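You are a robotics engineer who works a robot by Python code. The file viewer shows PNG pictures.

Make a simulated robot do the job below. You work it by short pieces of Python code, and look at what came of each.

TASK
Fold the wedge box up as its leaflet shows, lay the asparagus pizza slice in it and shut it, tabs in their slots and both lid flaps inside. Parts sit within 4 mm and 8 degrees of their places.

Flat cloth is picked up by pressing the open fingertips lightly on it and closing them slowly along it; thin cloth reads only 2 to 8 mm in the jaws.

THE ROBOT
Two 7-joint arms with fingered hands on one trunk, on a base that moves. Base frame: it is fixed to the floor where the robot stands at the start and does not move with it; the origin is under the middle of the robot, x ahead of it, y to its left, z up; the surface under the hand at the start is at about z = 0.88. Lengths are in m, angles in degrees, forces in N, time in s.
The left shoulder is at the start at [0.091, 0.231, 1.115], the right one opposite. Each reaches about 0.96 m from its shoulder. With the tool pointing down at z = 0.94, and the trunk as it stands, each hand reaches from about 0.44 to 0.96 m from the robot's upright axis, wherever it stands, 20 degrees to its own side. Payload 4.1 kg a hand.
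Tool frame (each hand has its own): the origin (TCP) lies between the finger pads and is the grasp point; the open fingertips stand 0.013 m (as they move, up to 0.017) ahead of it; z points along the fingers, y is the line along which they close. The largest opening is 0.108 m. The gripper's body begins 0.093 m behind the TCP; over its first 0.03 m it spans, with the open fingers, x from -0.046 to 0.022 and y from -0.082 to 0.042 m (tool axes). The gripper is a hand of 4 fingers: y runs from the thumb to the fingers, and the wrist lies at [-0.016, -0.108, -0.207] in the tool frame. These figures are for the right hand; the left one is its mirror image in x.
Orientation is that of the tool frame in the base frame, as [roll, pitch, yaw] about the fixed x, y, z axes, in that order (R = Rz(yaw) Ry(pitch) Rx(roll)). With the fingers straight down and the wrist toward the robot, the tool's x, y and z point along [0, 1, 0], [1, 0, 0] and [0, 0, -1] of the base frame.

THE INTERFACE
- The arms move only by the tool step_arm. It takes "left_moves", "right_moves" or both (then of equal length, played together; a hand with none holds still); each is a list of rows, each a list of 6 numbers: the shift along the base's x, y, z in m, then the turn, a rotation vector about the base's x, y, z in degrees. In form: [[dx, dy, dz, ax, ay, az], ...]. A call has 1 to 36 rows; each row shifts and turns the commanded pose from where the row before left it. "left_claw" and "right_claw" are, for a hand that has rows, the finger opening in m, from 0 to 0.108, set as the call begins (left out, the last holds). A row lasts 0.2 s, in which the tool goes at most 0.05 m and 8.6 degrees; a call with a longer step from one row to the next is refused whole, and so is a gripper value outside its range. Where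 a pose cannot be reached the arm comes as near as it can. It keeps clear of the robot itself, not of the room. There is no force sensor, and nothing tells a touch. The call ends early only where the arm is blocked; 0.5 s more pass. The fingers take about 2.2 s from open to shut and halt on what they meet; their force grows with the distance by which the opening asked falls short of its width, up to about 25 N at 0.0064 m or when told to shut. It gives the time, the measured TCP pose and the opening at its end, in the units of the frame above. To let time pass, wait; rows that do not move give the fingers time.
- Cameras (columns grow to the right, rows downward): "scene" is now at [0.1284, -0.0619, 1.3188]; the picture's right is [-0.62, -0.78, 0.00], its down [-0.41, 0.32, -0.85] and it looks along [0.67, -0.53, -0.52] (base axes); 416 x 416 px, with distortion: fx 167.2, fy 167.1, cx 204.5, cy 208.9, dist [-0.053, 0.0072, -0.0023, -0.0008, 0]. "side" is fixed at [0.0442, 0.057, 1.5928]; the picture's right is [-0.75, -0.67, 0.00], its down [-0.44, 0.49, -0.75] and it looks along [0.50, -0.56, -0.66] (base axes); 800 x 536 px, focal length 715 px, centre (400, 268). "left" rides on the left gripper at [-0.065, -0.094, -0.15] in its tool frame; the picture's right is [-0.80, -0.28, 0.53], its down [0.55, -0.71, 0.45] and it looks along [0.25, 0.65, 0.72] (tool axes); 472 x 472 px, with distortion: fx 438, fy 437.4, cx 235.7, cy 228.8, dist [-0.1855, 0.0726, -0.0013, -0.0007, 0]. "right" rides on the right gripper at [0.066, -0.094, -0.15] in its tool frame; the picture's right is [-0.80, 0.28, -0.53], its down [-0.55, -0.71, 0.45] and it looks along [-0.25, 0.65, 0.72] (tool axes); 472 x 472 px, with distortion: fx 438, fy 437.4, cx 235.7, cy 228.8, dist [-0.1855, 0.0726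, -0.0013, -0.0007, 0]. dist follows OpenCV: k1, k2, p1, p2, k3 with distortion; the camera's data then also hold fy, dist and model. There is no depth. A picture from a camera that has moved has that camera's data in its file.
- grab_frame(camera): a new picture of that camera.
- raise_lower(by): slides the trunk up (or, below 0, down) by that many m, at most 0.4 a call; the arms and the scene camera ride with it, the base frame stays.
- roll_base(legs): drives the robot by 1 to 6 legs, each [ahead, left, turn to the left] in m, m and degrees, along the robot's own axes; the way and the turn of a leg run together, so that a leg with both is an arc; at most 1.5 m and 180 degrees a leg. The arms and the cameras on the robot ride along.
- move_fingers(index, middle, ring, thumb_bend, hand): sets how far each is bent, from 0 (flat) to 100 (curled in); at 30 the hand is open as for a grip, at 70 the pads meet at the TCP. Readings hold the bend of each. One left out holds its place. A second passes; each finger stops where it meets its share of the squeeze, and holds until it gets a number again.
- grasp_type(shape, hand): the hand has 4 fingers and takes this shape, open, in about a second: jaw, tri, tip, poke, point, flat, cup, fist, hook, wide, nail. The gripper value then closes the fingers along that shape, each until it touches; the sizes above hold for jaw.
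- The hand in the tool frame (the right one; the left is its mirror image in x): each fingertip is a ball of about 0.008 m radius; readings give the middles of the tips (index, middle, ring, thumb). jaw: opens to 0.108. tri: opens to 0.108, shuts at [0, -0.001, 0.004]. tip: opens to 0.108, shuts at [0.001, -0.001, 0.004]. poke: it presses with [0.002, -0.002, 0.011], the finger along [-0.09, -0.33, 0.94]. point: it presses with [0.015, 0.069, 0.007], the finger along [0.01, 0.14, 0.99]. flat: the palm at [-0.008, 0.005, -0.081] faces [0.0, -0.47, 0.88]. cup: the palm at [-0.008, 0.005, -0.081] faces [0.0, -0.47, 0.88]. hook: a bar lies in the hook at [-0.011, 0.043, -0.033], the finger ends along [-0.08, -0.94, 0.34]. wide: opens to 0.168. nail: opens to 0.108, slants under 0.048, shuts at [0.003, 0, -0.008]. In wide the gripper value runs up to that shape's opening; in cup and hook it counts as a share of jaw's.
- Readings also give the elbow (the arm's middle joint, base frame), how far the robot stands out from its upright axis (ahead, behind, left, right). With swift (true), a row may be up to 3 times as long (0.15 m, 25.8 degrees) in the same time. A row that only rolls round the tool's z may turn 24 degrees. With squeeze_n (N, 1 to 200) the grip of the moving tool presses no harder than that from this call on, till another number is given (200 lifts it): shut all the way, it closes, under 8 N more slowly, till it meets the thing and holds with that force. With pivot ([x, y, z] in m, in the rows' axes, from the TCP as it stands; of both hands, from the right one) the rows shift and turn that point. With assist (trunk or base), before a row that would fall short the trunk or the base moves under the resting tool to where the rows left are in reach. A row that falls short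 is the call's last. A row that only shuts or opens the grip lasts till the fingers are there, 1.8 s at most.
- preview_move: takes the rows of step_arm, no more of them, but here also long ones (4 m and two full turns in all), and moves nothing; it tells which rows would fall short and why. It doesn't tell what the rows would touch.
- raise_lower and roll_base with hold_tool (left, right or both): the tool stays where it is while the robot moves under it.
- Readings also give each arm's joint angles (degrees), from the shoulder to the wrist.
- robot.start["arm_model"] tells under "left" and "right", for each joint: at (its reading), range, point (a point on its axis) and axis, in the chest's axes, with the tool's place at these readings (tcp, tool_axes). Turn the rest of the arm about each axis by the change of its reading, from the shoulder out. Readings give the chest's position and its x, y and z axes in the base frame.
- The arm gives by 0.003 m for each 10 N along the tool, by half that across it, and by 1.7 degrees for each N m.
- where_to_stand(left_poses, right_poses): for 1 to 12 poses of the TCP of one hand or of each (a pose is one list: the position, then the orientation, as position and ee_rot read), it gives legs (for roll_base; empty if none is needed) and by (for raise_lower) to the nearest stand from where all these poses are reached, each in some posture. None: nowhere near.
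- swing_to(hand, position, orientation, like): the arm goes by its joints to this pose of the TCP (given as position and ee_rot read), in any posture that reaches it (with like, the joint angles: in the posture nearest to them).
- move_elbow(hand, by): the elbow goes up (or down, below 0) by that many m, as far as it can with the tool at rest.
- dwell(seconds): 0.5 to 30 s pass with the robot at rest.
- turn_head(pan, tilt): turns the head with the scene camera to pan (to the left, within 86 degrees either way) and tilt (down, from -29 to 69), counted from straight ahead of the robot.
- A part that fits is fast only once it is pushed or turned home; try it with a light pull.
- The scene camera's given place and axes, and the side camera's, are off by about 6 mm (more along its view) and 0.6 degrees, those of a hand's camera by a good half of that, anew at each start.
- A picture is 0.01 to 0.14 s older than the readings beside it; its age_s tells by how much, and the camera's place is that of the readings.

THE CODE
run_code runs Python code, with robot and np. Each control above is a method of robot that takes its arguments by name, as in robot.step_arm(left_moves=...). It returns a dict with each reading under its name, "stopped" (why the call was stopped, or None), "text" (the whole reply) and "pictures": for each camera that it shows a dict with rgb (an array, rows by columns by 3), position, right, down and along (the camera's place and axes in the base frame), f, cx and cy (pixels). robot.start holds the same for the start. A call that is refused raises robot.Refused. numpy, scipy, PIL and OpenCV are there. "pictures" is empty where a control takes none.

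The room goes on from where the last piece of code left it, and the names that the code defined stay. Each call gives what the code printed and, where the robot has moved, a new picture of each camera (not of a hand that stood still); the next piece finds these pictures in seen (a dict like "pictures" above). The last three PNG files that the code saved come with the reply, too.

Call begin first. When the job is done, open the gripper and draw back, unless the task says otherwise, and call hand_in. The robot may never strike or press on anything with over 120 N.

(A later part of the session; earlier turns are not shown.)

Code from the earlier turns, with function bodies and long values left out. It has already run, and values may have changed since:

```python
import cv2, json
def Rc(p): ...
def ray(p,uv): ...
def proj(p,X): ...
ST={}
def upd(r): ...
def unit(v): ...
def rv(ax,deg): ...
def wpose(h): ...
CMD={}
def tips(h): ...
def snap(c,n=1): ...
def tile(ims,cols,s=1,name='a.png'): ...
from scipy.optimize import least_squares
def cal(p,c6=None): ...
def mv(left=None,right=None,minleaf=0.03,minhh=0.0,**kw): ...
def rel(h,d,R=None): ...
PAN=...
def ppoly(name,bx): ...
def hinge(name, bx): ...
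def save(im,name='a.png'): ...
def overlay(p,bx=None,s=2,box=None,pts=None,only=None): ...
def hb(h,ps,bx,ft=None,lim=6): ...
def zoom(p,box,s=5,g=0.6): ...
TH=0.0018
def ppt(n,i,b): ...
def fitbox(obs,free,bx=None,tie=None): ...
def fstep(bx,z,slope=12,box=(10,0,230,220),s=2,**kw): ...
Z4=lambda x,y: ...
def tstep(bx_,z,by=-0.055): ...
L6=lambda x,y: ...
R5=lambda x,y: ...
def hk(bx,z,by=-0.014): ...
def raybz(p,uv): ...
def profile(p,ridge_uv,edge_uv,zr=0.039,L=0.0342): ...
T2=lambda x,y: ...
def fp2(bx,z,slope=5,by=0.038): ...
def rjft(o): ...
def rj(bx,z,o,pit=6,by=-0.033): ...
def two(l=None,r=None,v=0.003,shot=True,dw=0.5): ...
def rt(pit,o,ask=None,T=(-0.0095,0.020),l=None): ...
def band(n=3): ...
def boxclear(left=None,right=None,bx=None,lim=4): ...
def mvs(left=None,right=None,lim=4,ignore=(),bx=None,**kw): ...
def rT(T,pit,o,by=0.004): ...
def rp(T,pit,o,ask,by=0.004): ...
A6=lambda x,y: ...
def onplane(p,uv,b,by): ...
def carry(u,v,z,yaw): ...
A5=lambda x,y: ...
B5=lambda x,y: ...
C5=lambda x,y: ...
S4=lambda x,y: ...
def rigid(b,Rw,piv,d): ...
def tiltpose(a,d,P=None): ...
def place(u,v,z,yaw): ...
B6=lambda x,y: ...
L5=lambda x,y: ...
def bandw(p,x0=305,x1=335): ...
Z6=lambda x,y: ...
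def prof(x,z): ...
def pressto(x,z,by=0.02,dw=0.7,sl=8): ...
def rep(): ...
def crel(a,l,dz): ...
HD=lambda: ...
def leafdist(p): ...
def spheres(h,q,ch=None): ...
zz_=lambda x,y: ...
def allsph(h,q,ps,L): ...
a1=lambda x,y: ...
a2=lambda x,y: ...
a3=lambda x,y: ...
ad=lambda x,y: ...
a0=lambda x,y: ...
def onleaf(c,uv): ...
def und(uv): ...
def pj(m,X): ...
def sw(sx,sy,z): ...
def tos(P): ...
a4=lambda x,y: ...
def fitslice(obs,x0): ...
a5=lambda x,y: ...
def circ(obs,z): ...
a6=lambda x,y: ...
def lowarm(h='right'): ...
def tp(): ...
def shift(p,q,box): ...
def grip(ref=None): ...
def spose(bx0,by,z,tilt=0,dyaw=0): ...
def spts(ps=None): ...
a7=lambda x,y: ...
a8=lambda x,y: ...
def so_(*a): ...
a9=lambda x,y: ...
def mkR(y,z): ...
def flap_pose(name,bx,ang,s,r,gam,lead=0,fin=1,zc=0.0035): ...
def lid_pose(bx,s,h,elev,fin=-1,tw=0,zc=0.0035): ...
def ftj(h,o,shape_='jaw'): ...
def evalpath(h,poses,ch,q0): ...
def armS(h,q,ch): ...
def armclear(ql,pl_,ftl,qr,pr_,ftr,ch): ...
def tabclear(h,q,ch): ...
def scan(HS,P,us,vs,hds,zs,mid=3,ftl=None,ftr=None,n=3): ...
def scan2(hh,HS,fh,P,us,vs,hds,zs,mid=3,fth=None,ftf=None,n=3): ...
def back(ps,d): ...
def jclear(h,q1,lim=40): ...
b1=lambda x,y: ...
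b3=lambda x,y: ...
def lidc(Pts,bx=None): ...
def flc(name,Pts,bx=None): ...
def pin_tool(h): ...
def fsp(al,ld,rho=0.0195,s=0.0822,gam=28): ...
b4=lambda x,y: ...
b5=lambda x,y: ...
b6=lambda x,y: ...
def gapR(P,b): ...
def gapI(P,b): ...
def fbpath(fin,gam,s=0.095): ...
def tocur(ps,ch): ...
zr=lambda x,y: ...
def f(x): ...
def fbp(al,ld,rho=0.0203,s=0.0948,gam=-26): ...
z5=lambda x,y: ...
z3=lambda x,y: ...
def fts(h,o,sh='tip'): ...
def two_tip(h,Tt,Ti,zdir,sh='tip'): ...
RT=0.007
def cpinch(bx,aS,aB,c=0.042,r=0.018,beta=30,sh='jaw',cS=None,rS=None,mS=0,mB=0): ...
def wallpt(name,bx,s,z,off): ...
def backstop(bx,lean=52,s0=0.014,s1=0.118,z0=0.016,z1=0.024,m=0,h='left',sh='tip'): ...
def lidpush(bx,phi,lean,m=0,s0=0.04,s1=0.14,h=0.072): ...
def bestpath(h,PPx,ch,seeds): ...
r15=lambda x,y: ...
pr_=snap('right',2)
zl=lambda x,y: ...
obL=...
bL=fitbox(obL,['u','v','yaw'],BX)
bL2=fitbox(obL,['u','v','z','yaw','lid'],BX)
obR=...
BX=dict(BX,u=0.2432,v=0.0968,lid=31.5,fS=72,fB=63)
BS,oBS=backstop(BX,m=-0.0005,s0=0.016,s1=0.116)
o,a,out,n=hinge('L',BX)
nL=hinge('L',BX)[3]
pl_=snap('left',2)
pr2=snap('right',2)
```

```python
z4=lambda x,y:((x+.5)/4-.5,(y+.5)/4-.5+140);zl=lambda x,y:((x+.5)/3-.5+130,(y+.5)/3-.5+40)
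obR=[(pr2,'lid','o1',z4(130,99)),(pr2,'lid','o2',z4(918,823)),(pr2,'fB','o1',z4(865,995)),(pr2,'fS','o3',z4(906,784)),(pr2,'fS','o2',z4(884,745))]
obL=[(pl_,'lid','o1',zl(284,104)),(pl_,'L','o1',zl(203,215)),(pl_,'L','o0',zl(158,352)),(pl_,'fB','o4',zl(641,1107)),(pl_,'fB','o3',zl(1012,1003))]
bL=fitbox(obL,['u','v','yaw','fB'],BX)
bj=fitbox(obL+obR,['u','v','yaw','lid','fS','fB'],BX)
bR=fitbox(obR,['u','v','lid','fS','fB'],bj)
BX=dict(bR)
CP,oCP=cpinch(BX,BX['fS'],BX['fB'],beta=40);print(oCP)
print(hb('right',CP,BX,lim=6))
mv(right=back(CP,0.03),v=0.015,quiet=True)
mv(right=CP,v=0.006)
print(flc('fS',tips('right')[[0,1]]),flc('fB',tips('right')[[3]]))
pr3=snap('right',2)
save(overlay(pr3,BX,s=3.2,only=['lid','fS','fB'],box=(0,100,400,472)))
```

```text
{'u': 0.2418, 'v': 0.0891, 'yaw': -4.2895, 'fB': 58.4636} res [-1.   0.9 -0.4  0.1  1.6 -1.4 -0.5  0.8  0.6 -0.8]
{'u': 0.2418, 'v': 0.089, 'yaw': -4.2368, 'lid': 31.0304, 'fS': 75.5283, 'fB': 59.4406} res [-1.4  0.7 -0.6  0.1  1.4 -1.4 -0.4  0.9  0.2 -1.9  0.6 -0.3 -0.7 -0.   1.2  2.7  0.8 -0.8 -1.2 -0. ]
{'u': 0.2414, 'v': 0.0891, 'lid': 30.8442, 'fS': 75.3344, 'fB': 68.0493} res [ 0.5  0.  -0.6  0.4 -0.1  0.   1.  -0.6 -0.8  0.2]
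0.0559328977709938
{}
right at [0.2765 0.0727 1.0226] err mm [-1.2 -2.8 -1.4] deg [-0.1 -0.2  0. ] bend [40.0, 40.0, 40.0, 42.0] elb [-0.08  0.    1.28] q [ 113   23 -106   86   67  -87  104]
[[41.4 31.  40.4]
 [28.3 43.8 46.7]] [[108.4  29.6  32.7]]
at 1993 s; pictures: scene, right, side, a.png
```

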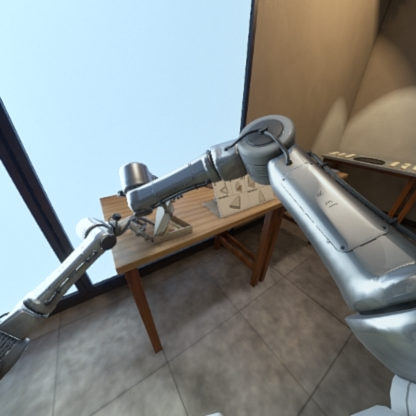

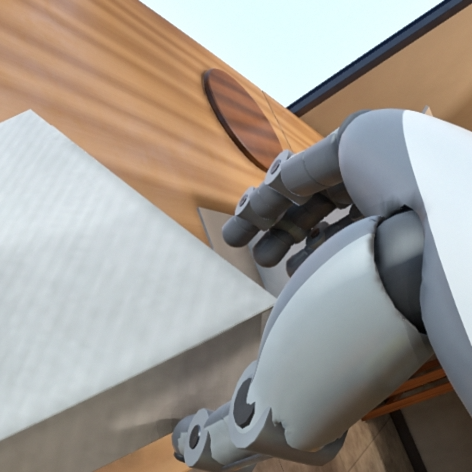

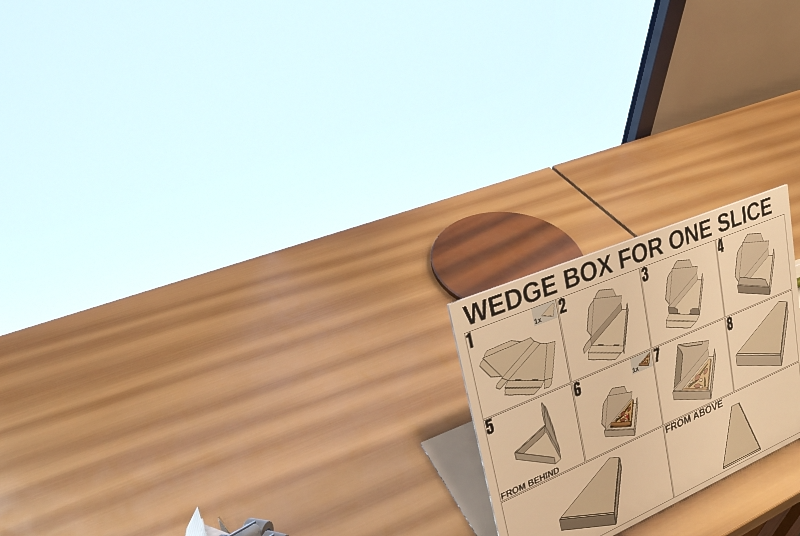

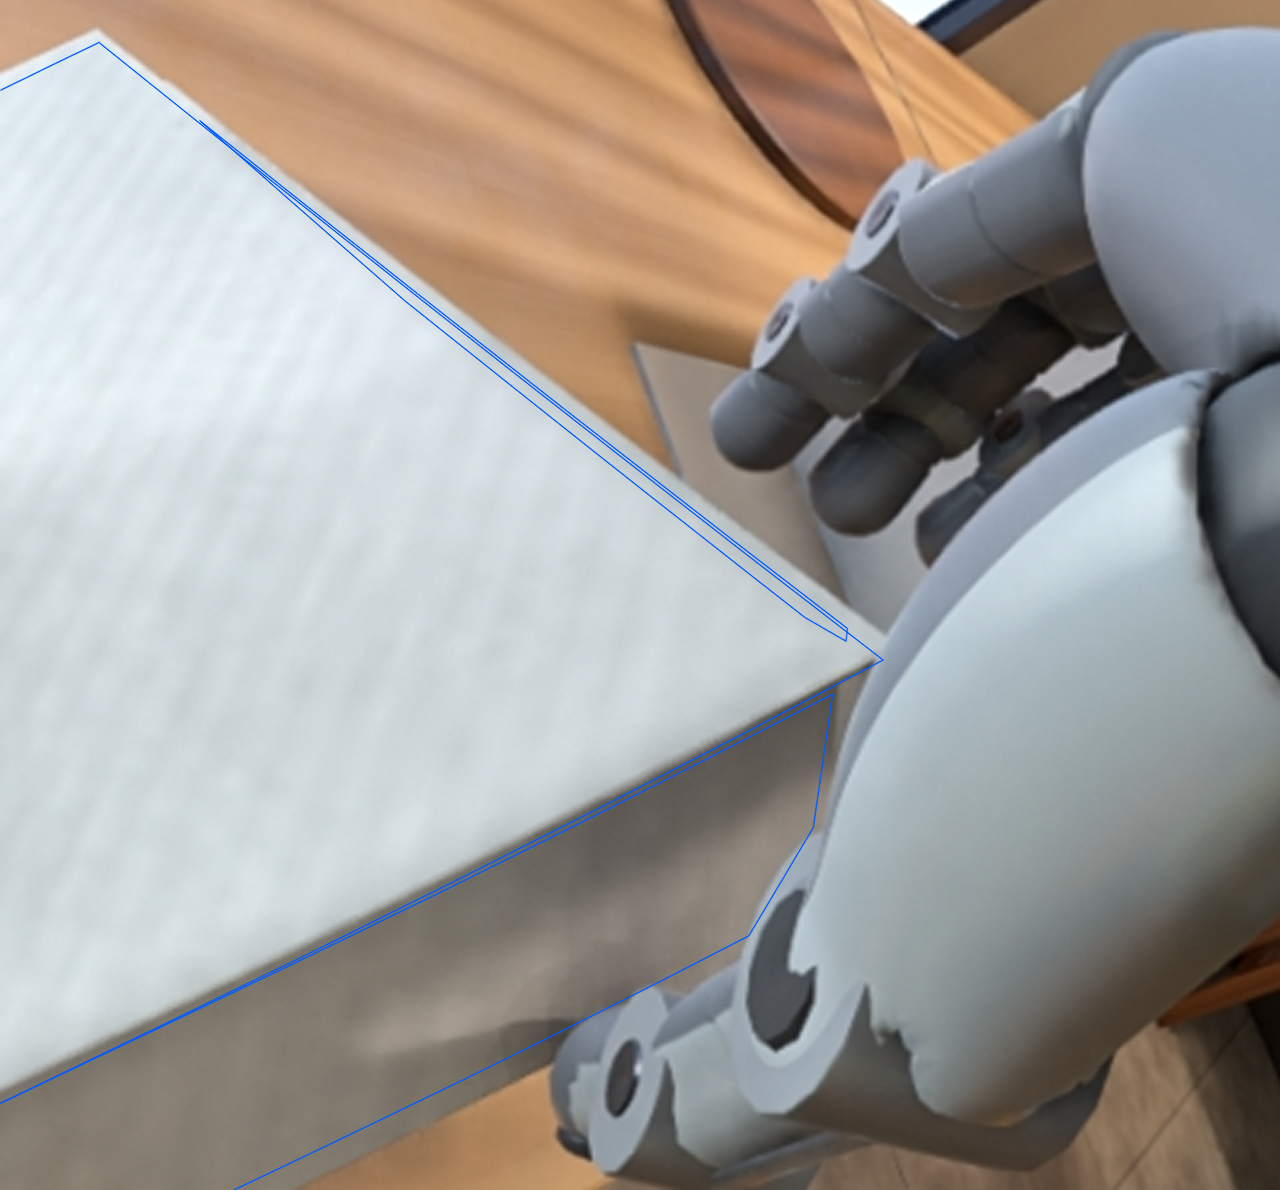

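```python
from scipy.ndimage import map_coordinates
def edgepts(p,A,B,ts,side,w=7,thr=12):
    # subpixel strongest bright->dark edge near projected 3D segment; side=+1: bright on the left of direction in image
    g=p['rgb'].astype(float)[:,:,2];pc=cal(p);out=[]
    for t in ts:
        u0,u1=proj(pc,[A+(B-A)*t,A+(B-A)*(t+0.01)]);d=unit(u1-u0);nn=np.array([-d[1],d[0]])*side
        ks=np.arange(-w,w+.01,0.25);Q=u0+ks[:,None]*nn
        if Q.min()<1 or Q.max()>470: continue
        v=np.mean([map_coordinates(g,(Q+j*d).T[::-1],order=1) for j in(-2,-1,0,1,2)],0);dv=-(v[4:]-v[:-4]);i=dv.argmax()
        if dv[i]>thr:
            ww=np.clip(dv-dv[i]*0.6,0,None)*(np.abs(np.arange(len(dv))-i)<7);out.append(u0+nn*(ww@ks[2:-2])/ww.sum())
    return np.array(out)
def lidedges(b):
    P_=[ppt('lid','o%d'%i,b) for i in range(4)];return P_
def fitlid(p,b,free=('u','v','z'),show=True):
    P_=lidedges(b);E={}
    E[(2,1)]=edgepts(p,P_[2],P_[1],np.linspace(0.06,0.4,10),+1) ;E[(2,3)]=edgepts(p,P_[2],P_[3],np.linspace(0.08,0.6,12),-1)
    E[(2,1,'far')]=edgepts(p,P_[2],P_[1],np.linspace(0.5,0.97,8),+1);E[(1,0)]=edgepts(p,P_[1],P_[0],np.linspace(0.2,0.8,4),+1)
    pc=cal(p)
    def f(x):
        bb=dict(b,**dict(zip(free,x)));Q=lidedges(bb);r=[]
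        for k,uv in E.items():
            if len(uv)==0: continue
            nrm=unit(np.cross(Q[k[0]]-pc['position'],Q[k[1]]-pc['position']));r+=list(ray(pc,uv)@nrm*438)
        return np.array(r+[(xx-b[k])*(300 if k in'uvz' else 0.5) for k,xx in zip(free,x)])
    s=least_squares(f,[b[k] for k in free],x_scale=[0.002 if k in('u','v','z') else 1 for k in free],loss='soft_l1',f_scale=0.6)
    bb=dict(b,**{k:float(v) for k,v in zip(free,s.x)})
    print({k:round(bb[k],4) for k in free},[len(v) for v in E.values()],'rms',round(float(np.sqrt(np.mean(s.fun**2))),2))
    if show:
        im=overlay(p,bb,s=2,only=['lid','fB'])
        for uv in E.values():
            for q in uv: cv2.circle(im,tuple(int(x) for x in (q+.5)*2),2,(255,0,0),-1)
        return bb,im
    return bb
def flapang(bb,rt=RT):
    T=tips('right');o=[]
    for nm,t in(('fS',T[0]),('fB',T[3])):
        s,r,a=flc(nm,[t],bb)[0];o.append((nm,round(s,1),round(float(np.sqrt(max(r*r-((TH+rt)*1000)**2,0))),1),round(a+np.degrees(np.arcsin((TH+rt)*1000/r)),1)))
    return o
BX['fB']=60;BX['fS']=73
bb,im=fitlid(pr3,BX);print(flapang(bb));save(im)
```

```text
{'u': 0.2416, 'v': 0.0897, 'z': 0.8818} [10, 12, 8, 3] rms 0.35
[('fS', np.float64(42.5), 29.9, np.float64(60.6)), ('fB', np.float64(106.9), 28.8, np.float64(53.1))]
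at 1993 s; pictures: a.png
```

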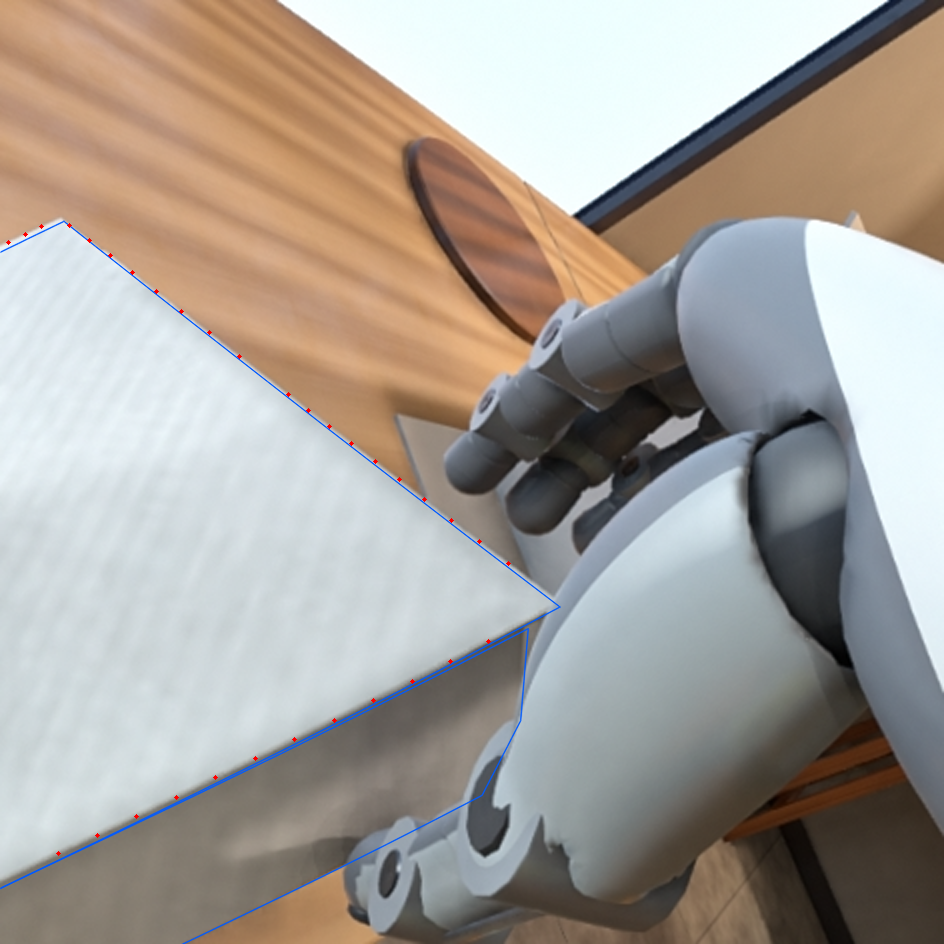

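```python
BN=dict(bb);OFFR=CMD['right'][0]-wpose('right')[0];print(OFFR)
def cgo(phi,aS,aB,m=0,ex=0,claw_=True,r=0.019,v=0.003,**kw):
    ps,o=cpinch(dict(BN,lid=90-phi),aS,aB,beta=40,r=r,mS=m,mB=m,**kw);ps=(ps[0]+OFFR,ps[1])
    if claw_: mv(right=ps,rc=float(o-ex),v=v,w=2,quiet=True);upd(robot.dwell(seconds=0.5))
    else: mv(right=ps,v=v,w=2,quiet=True)
    return round(o,4)
PH=90-BN['lid']
for a in[(73,60),(79,70),(85,80),(92,89),(99,97)]: print(a,round(cpinch(dict(BN),*a,beta=40,r=0.019)[1],4))
print(cgo(PH,73,60,m=0.003),flapang(BN))
print(cgo(PH,73,60),flapang(BN))
print(cgo(PH,79,70,ex=0.0003),flapang(BN))
print(cgo(PH,86,81,ex=0.0007),flapang(BN),ST['right_opening'])
pr3=snap('right',2);pl_=snap('left',2)
bb,im=fitlid(pr3,dict(BN,fB=81,fS=86));print(flapang(bb))
tile([im[200:],cv2.resize(overlay(pl_,dict(bL,fB=81),s=3,only=['fB','s'],box=(280,224,472,472)),None,fx=1,fy=1)],2,s=0.75)
```

```text
[0.0012 0.0028 0.0014]
(73, 60) 0.0586
(79, 70) 0.0552
(85, 80) 0.0514
(92, 89) 0.0472
(99, 97) 0.043
0.063 [('fS', np.float64(37.2), 19.2, np.float64(64.7)), ('fB', np.float64(114.0), 19.3, np.float64(46.7))]
0.0586 [('fS', np.float64(36.1), 18.2, np.float64(73.9)), ('fB', np.float64(114.7), 18.2, np.float64(57.1))]
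0.0552 [('fS', np.float64(38.3), 17.0, np.float64(79.6)), ('fB', np.float64(113.4), 15.9, np.float64(73.1))]
0.0509 [('fS', np.float64(34.0), 17.2, np.float64(92.3)), ('fB', np.float64(117.2), 17.6, np.float64(87.7))] 0.046
{'u': 0.2427, 'v': 0.0903, 'z': 0.8812} [10, 12, 8, 3] rms 0.6
[('fS', np.float64(32.7), 17.8, np.float64(91.3)), ('fB', np.float64(117.9), 18.8, np.float64(84.2))]
at 1998 s; pictures: scene, right, side, a.png
```

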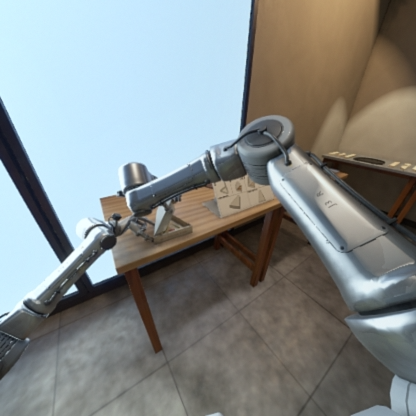

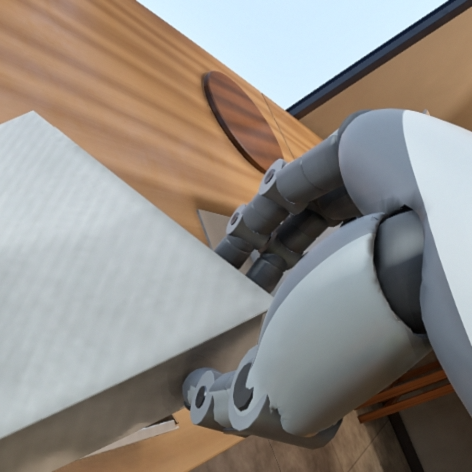

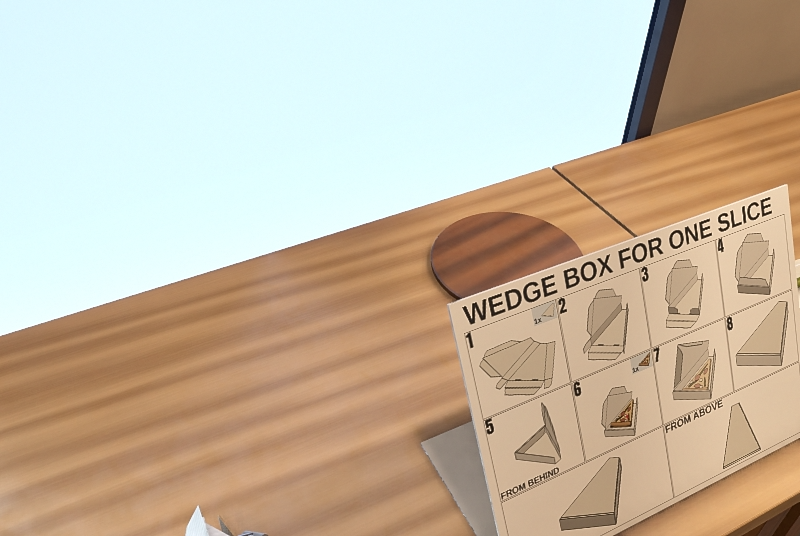

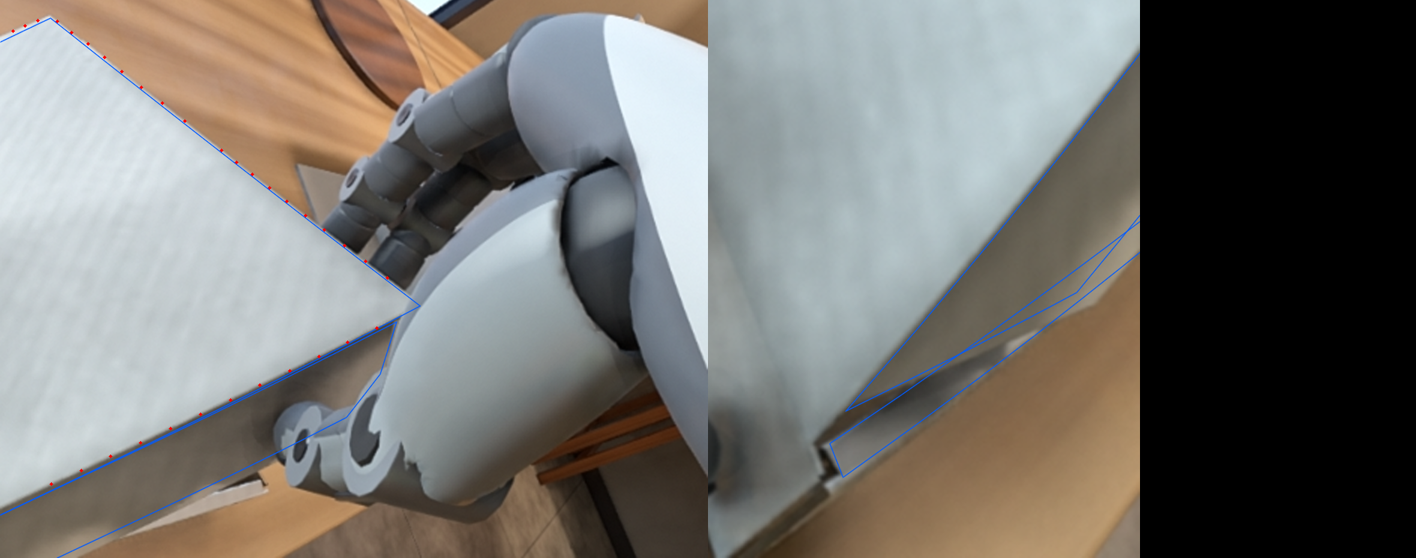

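```python
def ovo(p,b,s,box,names=('fB','s')):
    im=cv2.resize((255*(p['rgb']/255.)**0.7).astype('u1'),None,fx=s,fy=s,interpolation=cv2.INTER_CUBIC);pc=cal(p)
    for n in names:
        Q=np.array([ppt(n,'o%d'%i,b) for i in range(len(PAN[n][2]))])
        for i in range(len(Q)):
            L=np.linspace(Q[i],Q[(i+1)%len(Q)],30);Xc=(L-pc['position'])@Rc(pc).T;ok=np.abs(Xc[:,:2]/Xc[:,2:]).max(1)<0.75
            for uv in ((proj(pc,L)+.5)*s-.5)[ok]: cv2.circle(im,(int(round(uv[0])),int(round(uv[1]))),1,(255,0,0) if n!='s' else (0,90,255),-1)
    return im[int(box[1]*s):int(box[3]*s),int(box[0]*s):int(box[2]*s)]
a=ovo(pr3,dict(bb,fB=80),5,(0,300,280,472));c=ovo(pl_,dict(bL,fB=80),7,(310,330,472,460))
save(a);save(c,'b.png')
print(ST['right_bend'],ST['right_fingertips'],ST['right_opening'])
```

```text
[53.0, 54.0, 57.0, 53.0] [[0.0087, 0.0308, 0.0037], [-0.0105, 0.0294, 0.0028], [-0.0269, 0.0259, 0.001], [-0.0024, -0.0299, 0.0031]] 0.046
at 1998 s; pictures: a.png, b.png
```

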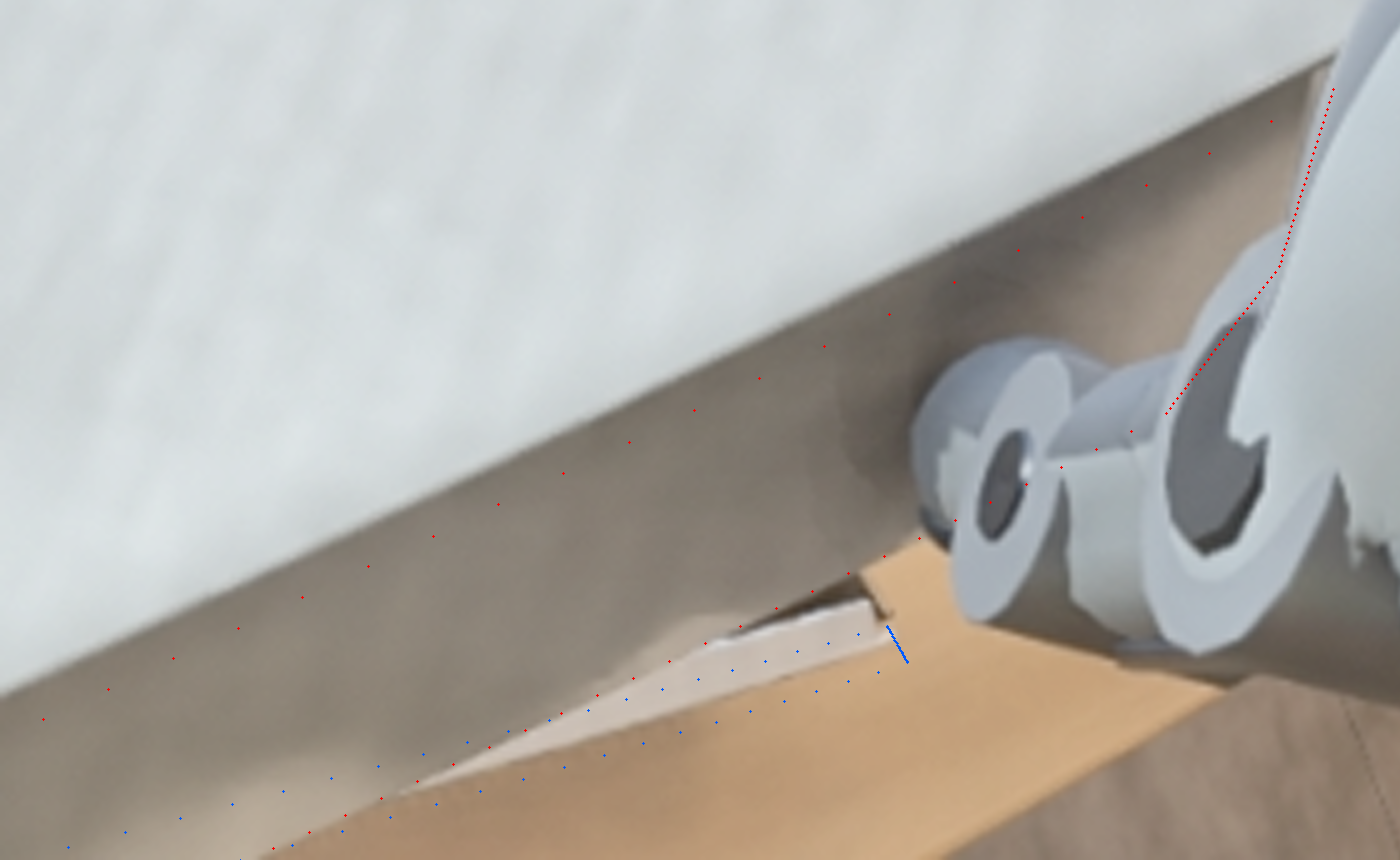

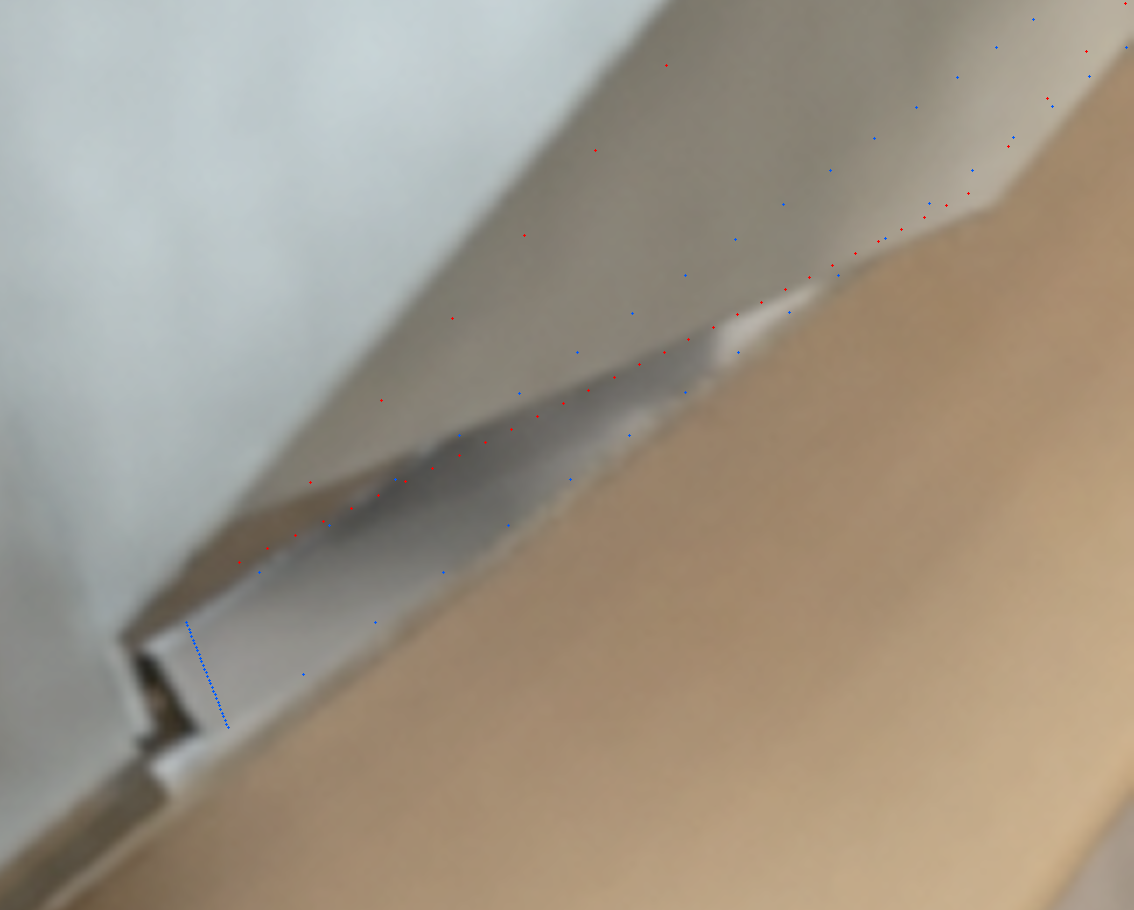

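```python
def lidedges(b): return [ppt('lid',i,b) for i in range(4)]
def flapang(bb,rt=0.007):
    T=tips('right');o=[]
    for nm,t in(('fS',T[0]),('fB',T[3])):
        s,r,a=flc(nm,[t],bb)[0];o.append((nm,round(float(s),1),round(float(np.sqrt(max(r*r-(rt*1000)**2,0))),1),round(float(a+np.degrees(np.arcsin(rt*1000/r))),1)))
    return o
def fitfB(p,b,uvs):
    pc=cal(p)
    def f(x):
        Q=ppoly('fB',dict(b,fB=x[0]));return ray(pc,np.array(uvs,float))@unit(np.cross(Q[2]-pc['position'],Q[3]-pc['position']))*438
    s=least_squares(f,[b['fB']]);return round(s.x[0],1),np.round(s.fun,1)
bb=fitlid(pr3,dict(BN,fB=80),show=False);print(flapang(bb))
m5=lambda x,y:((x+.5)/5-.5,(y+.5)/5-.5+300)
print(fitfB(pr3,bb,[m5(890,553),m5(725,634),m5(400,792),m5(265,856)]))
bb2=fitlid(pr3,dict(BN,fB=80),free=('u','v','z','yaw','lid'),show=False);print(flapang(bb2),fitfB(pr3,bb2,[m5(890,553),m5(725,634),m5(400,792),m5(265,856)]))
m7=lambda x,y:((x+.5)/7-.5+310,(y+.5)/7-.5+330)
obL=[(pl_,'lid',1,zl(284,104)),(pl_,'L',1,zl(203,215)),(pl_,'L',0,zl(158,352)),(pl_,'fB',4,m7(225,524)),(pl_,'fB',3,m7(993,203)),(pl_,'lid',3,m7(120,638))]
b3_=fitbox(obL,['u','v','z','yaw','fB'],bL)
print(proj(cal(pl_),ppoly('s',b3_)[[0,3]]),m7(170,795),m7(145,650))
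```

```text
{'u': 0.2433, 'v': 0.0917, 'z': 0.8821} [10, 12, 8, 3] rms 0.5
[('fS', 32.8, 20.3, 86.1), ('fB', 117.8, 21.2, 80.0)]
(np.float64(74.9), array([ 0.2,  0.2, -0.2, -0.3]))
{'u': 0.2438, 'v': 0.0918, 'z': 0.8824, 'yaw': -4.3719, 'lid': 31.5669} [10, 12, 8, 3] rms 0.29
[('fS', 32.4, 18.7, 86.5), ('fB', 117.8, 20.3, 78.0)] (np.float64(74.3), array([ 0.6,  0.4, -0.4, -0.6]))
{'u': 0.2434, 'v': 0.0871, 'z': 0.8789, 'yaw': -3.6223, 'fB': 71.0116} res [-1.8  2.  -0.1  0.   1.9 -1.8  0.1 -1.5  0.6 -0.8 -0.7  2.1]
[[340.8879 431.9544]
 [334.8567 417.2028]] (333.85714285714283, 443.1428571428571) (330.2857142857143, 422.42857142857144)
at 1998 s; pictures: none, as the robot has not moved
```

```python
RT2=0.0055
def measure(b,fB0=None,show=True,left=True):
    global pr3,pl_
    pr3=snap('right',2)
    bb=fitlid(pr3,b,free=('u','v','z','yaw','lid'),show=False)
    fa=flapang(bb,RT2);print('tips',fa,'open',ST['right_opening'],ST['right_bend'],'phi',round(90-bb['lid'],1))
    if show:
        a=overlay(pr3,dict(bb,fB=fB0 or fa[1][3],fS=fa[0][3]),s=3,only=['lid','fB'],box=(0,100,330,472))
        pl_=snap('left',2);c=zoom(pl_,(300,280,472,472),4,0.6)[:,:450]
        save(a);save(zoom(pl_,(290,280,472,472),6,0.6),'b.png')
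    return bb
for i in range(3):
    upd(robot.dwell(seconds=2));print(ST['right_opening'],ST['right_bend'],np.round(np.array(ST['right_fingertips'])[:,1]*1000,1))
p_old=pr3
bb=measure(bb2,show=False)
tile([zoom(p_old,(150,180,310,440),4,1),zoom(pr3,(150,180,310,440),4,1)],2)
```

```text
0.0461 [52.0, 54.0, 57.0, 53.0] [ 32.3  30.   26.4 -31.2]
0.0461 [52.0, 54.0, 57.0, 53.0] [ 32.3  30.   26.4 -31.2]
0.0461 [52.0, 54.0, 57.0, 53.0] [ 32.3  30.   26.4 -31.2]
{'u': 0.2438, 'v': 0.0929, 'z': 0.8826, 'yaw': -4.5918, 'lid': 31.9664} [10, 12, 8, 3] rms 0.28
tips [('fS', 34.5, 20.5, 78.8), ('fB', 118.0, 21.6, 71.4)] open 0.0461 [52.0, 54.0, 57.0, 53.0] phi 58.0
at 2004 s; pictures: scene, side, a.png
```

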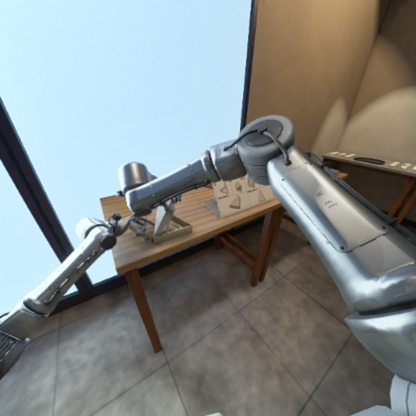

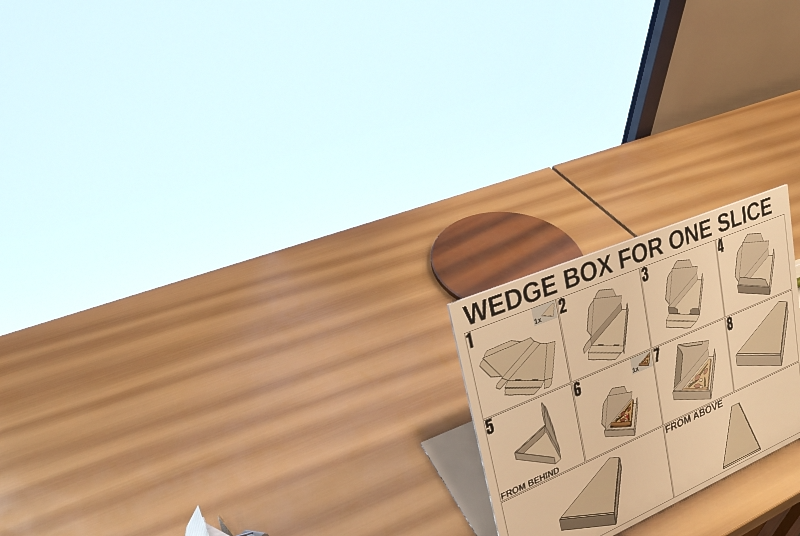

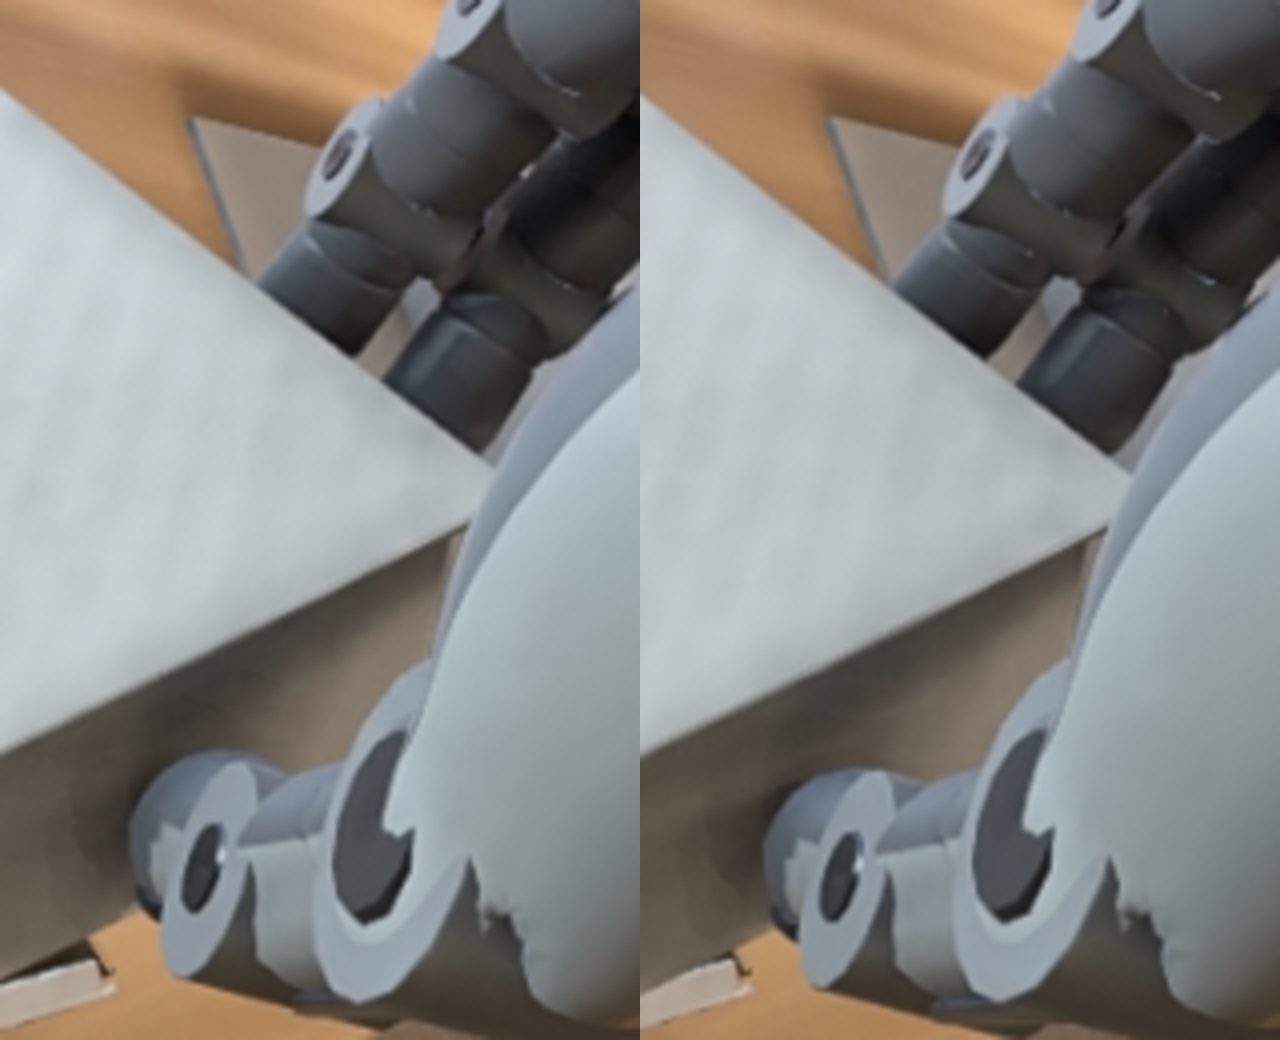

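```python
print(cgo(PH,94,92,ex=0.001));upd(robot.dwell(seconds=2.5))
bb=measure(bb,show=False)
print(cgo(PH,101,102,ex=0.001));upd(robot.dwell(seconds=2.5))
bb=measure(bb)
```

```text
0.0458
{'u': 0.243, 'v': 0.0938, 'z': 0.8837, 'yaw': -4.6359, 'lid': 32.5067} [10, 12, 8, 3] rms 0.27
tips [('fS', 38.2, 20.5, 79.1), ('fB', 115.5, 19.4, 84.5)] open 0.0441 [52.0, 54.0, 58.0, 54.0] phi 57.5
0.041
{'u': 0.2433, 'v': 0.0942, 'z': 0.8837, 'yaw': -4.7468, 'lid': 31.8335} [10, 12, 8, 2] rms 0.16
tips [('fS', 35.6, 20.2, 92.7), ('fB', 117.7, 21.6, 95.0)] open 0.0389 [55.0, 57.0, 59.0, 55.0] phi 58.2
at 2012 s; pictures: scene, right, side, a.png, b.png
```

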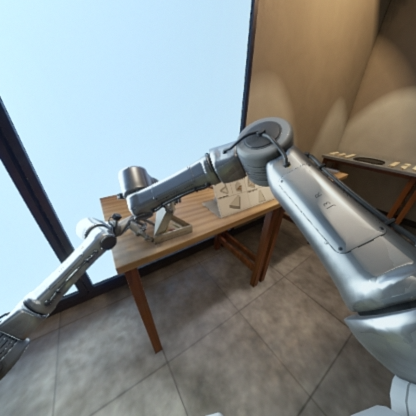

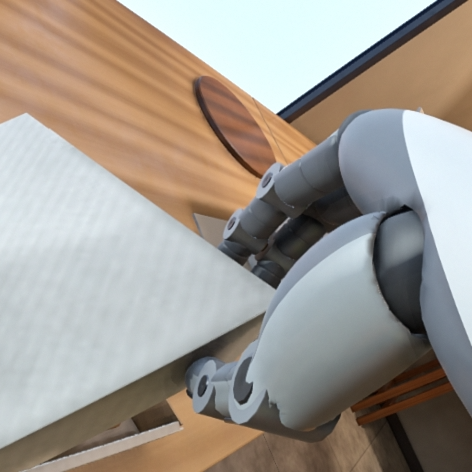

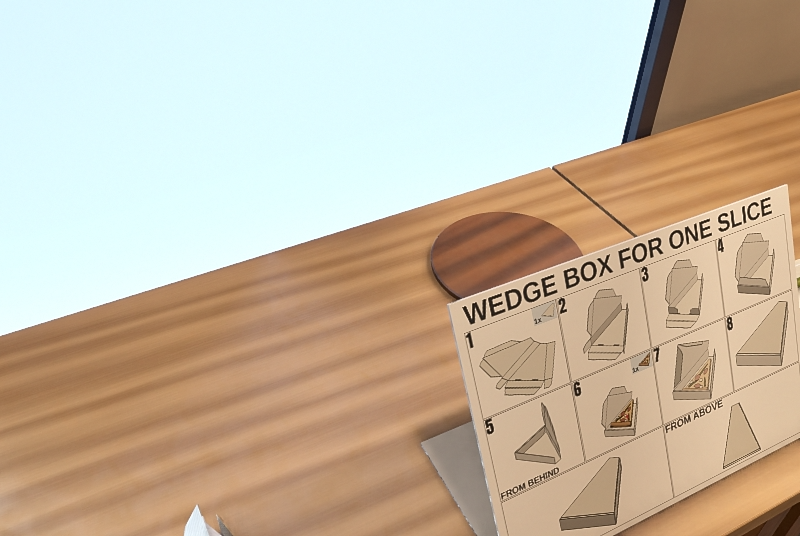

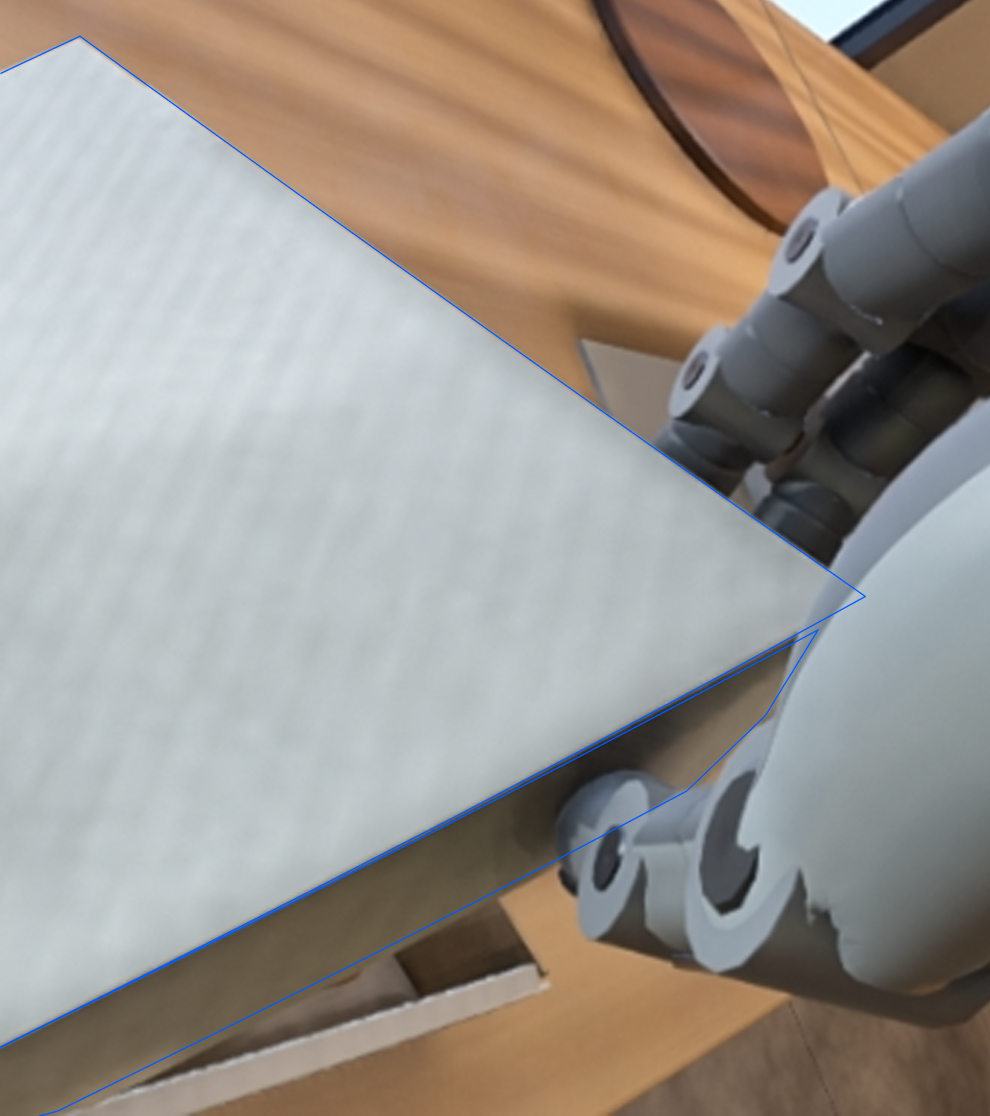

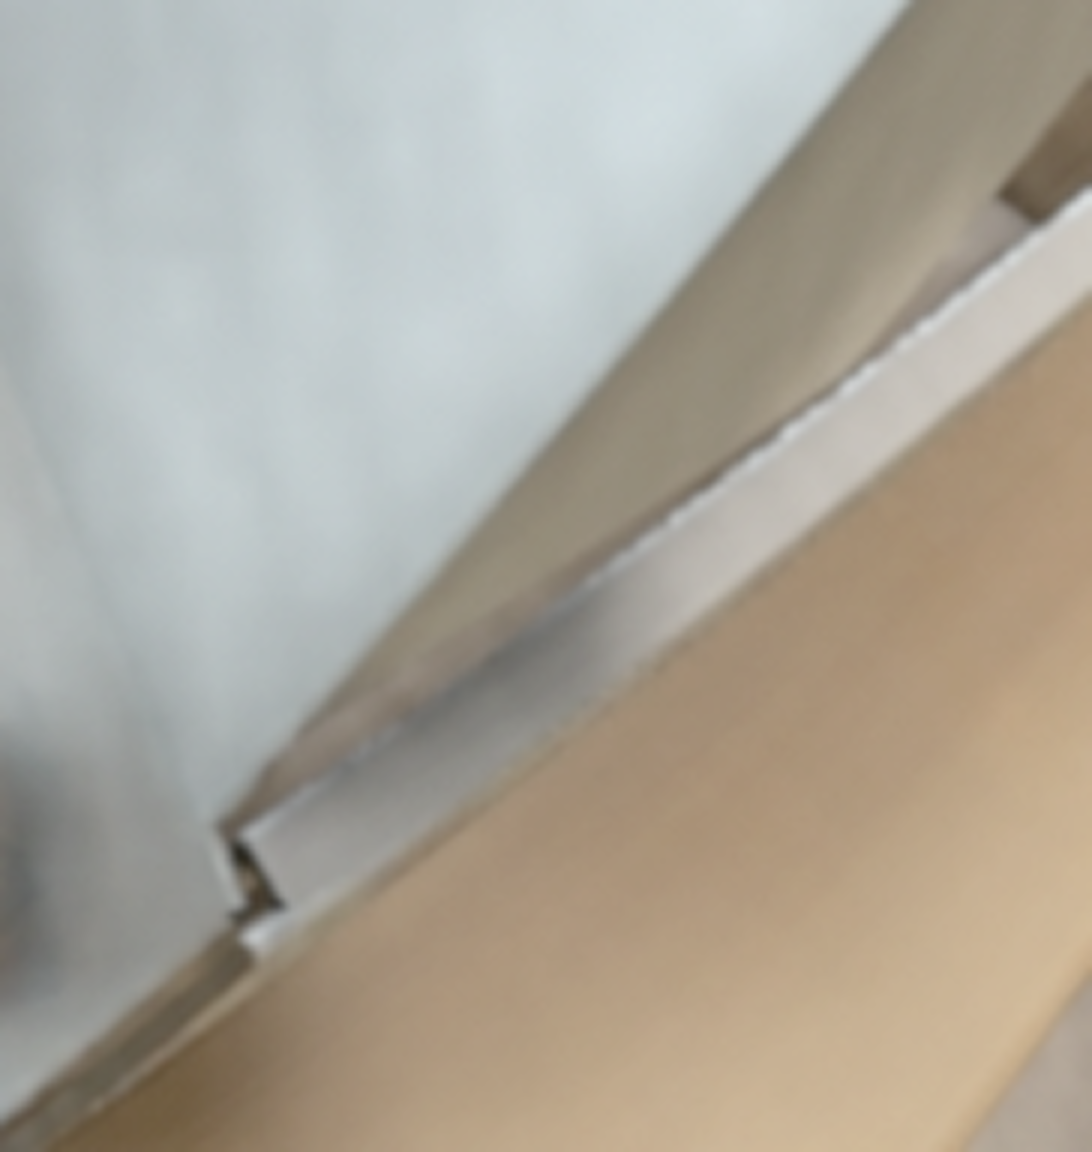

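```python
def lower(bb,dphi,step=2.0,v=0.004):
    o,a,out,n=hinge('lid',bb);ax=unit(np.cross(out,n));o=o+(CMD['right'][0]-wpose('right')[0])
    k=max(1,int(round(abs(dphi)/7)))
    for i in range(k):
        Rr=rv(ax,dphi/k);p,R=CMD['right'];mv(right=(o+Rr.apply(p-o),Rr*R),v=v,w=1.2,quiet=True)
    upd(robot.dwell(seconds=1.0))
    return dict(bb,lid=bb['lid']+dphi)
bb=lower(bb,14)
bb=measure(bb)
```

```text
{'u': 0.244, 'v': 0.0951, 'z': 0.8825, 'yaw': -5.0479, 'lid': 46.4327} [10, 12, 8, 2] rms 0.35
tips [('fS', 35.2, 21.1, 80.4), ('fB', 117.8, 19.7, 87.5)] open 0.0393 [53.0, 56.0, 60.0, 56.0] phi 43.6
at 2016 s; pictures: scene, right, side, a.png, b.png
```

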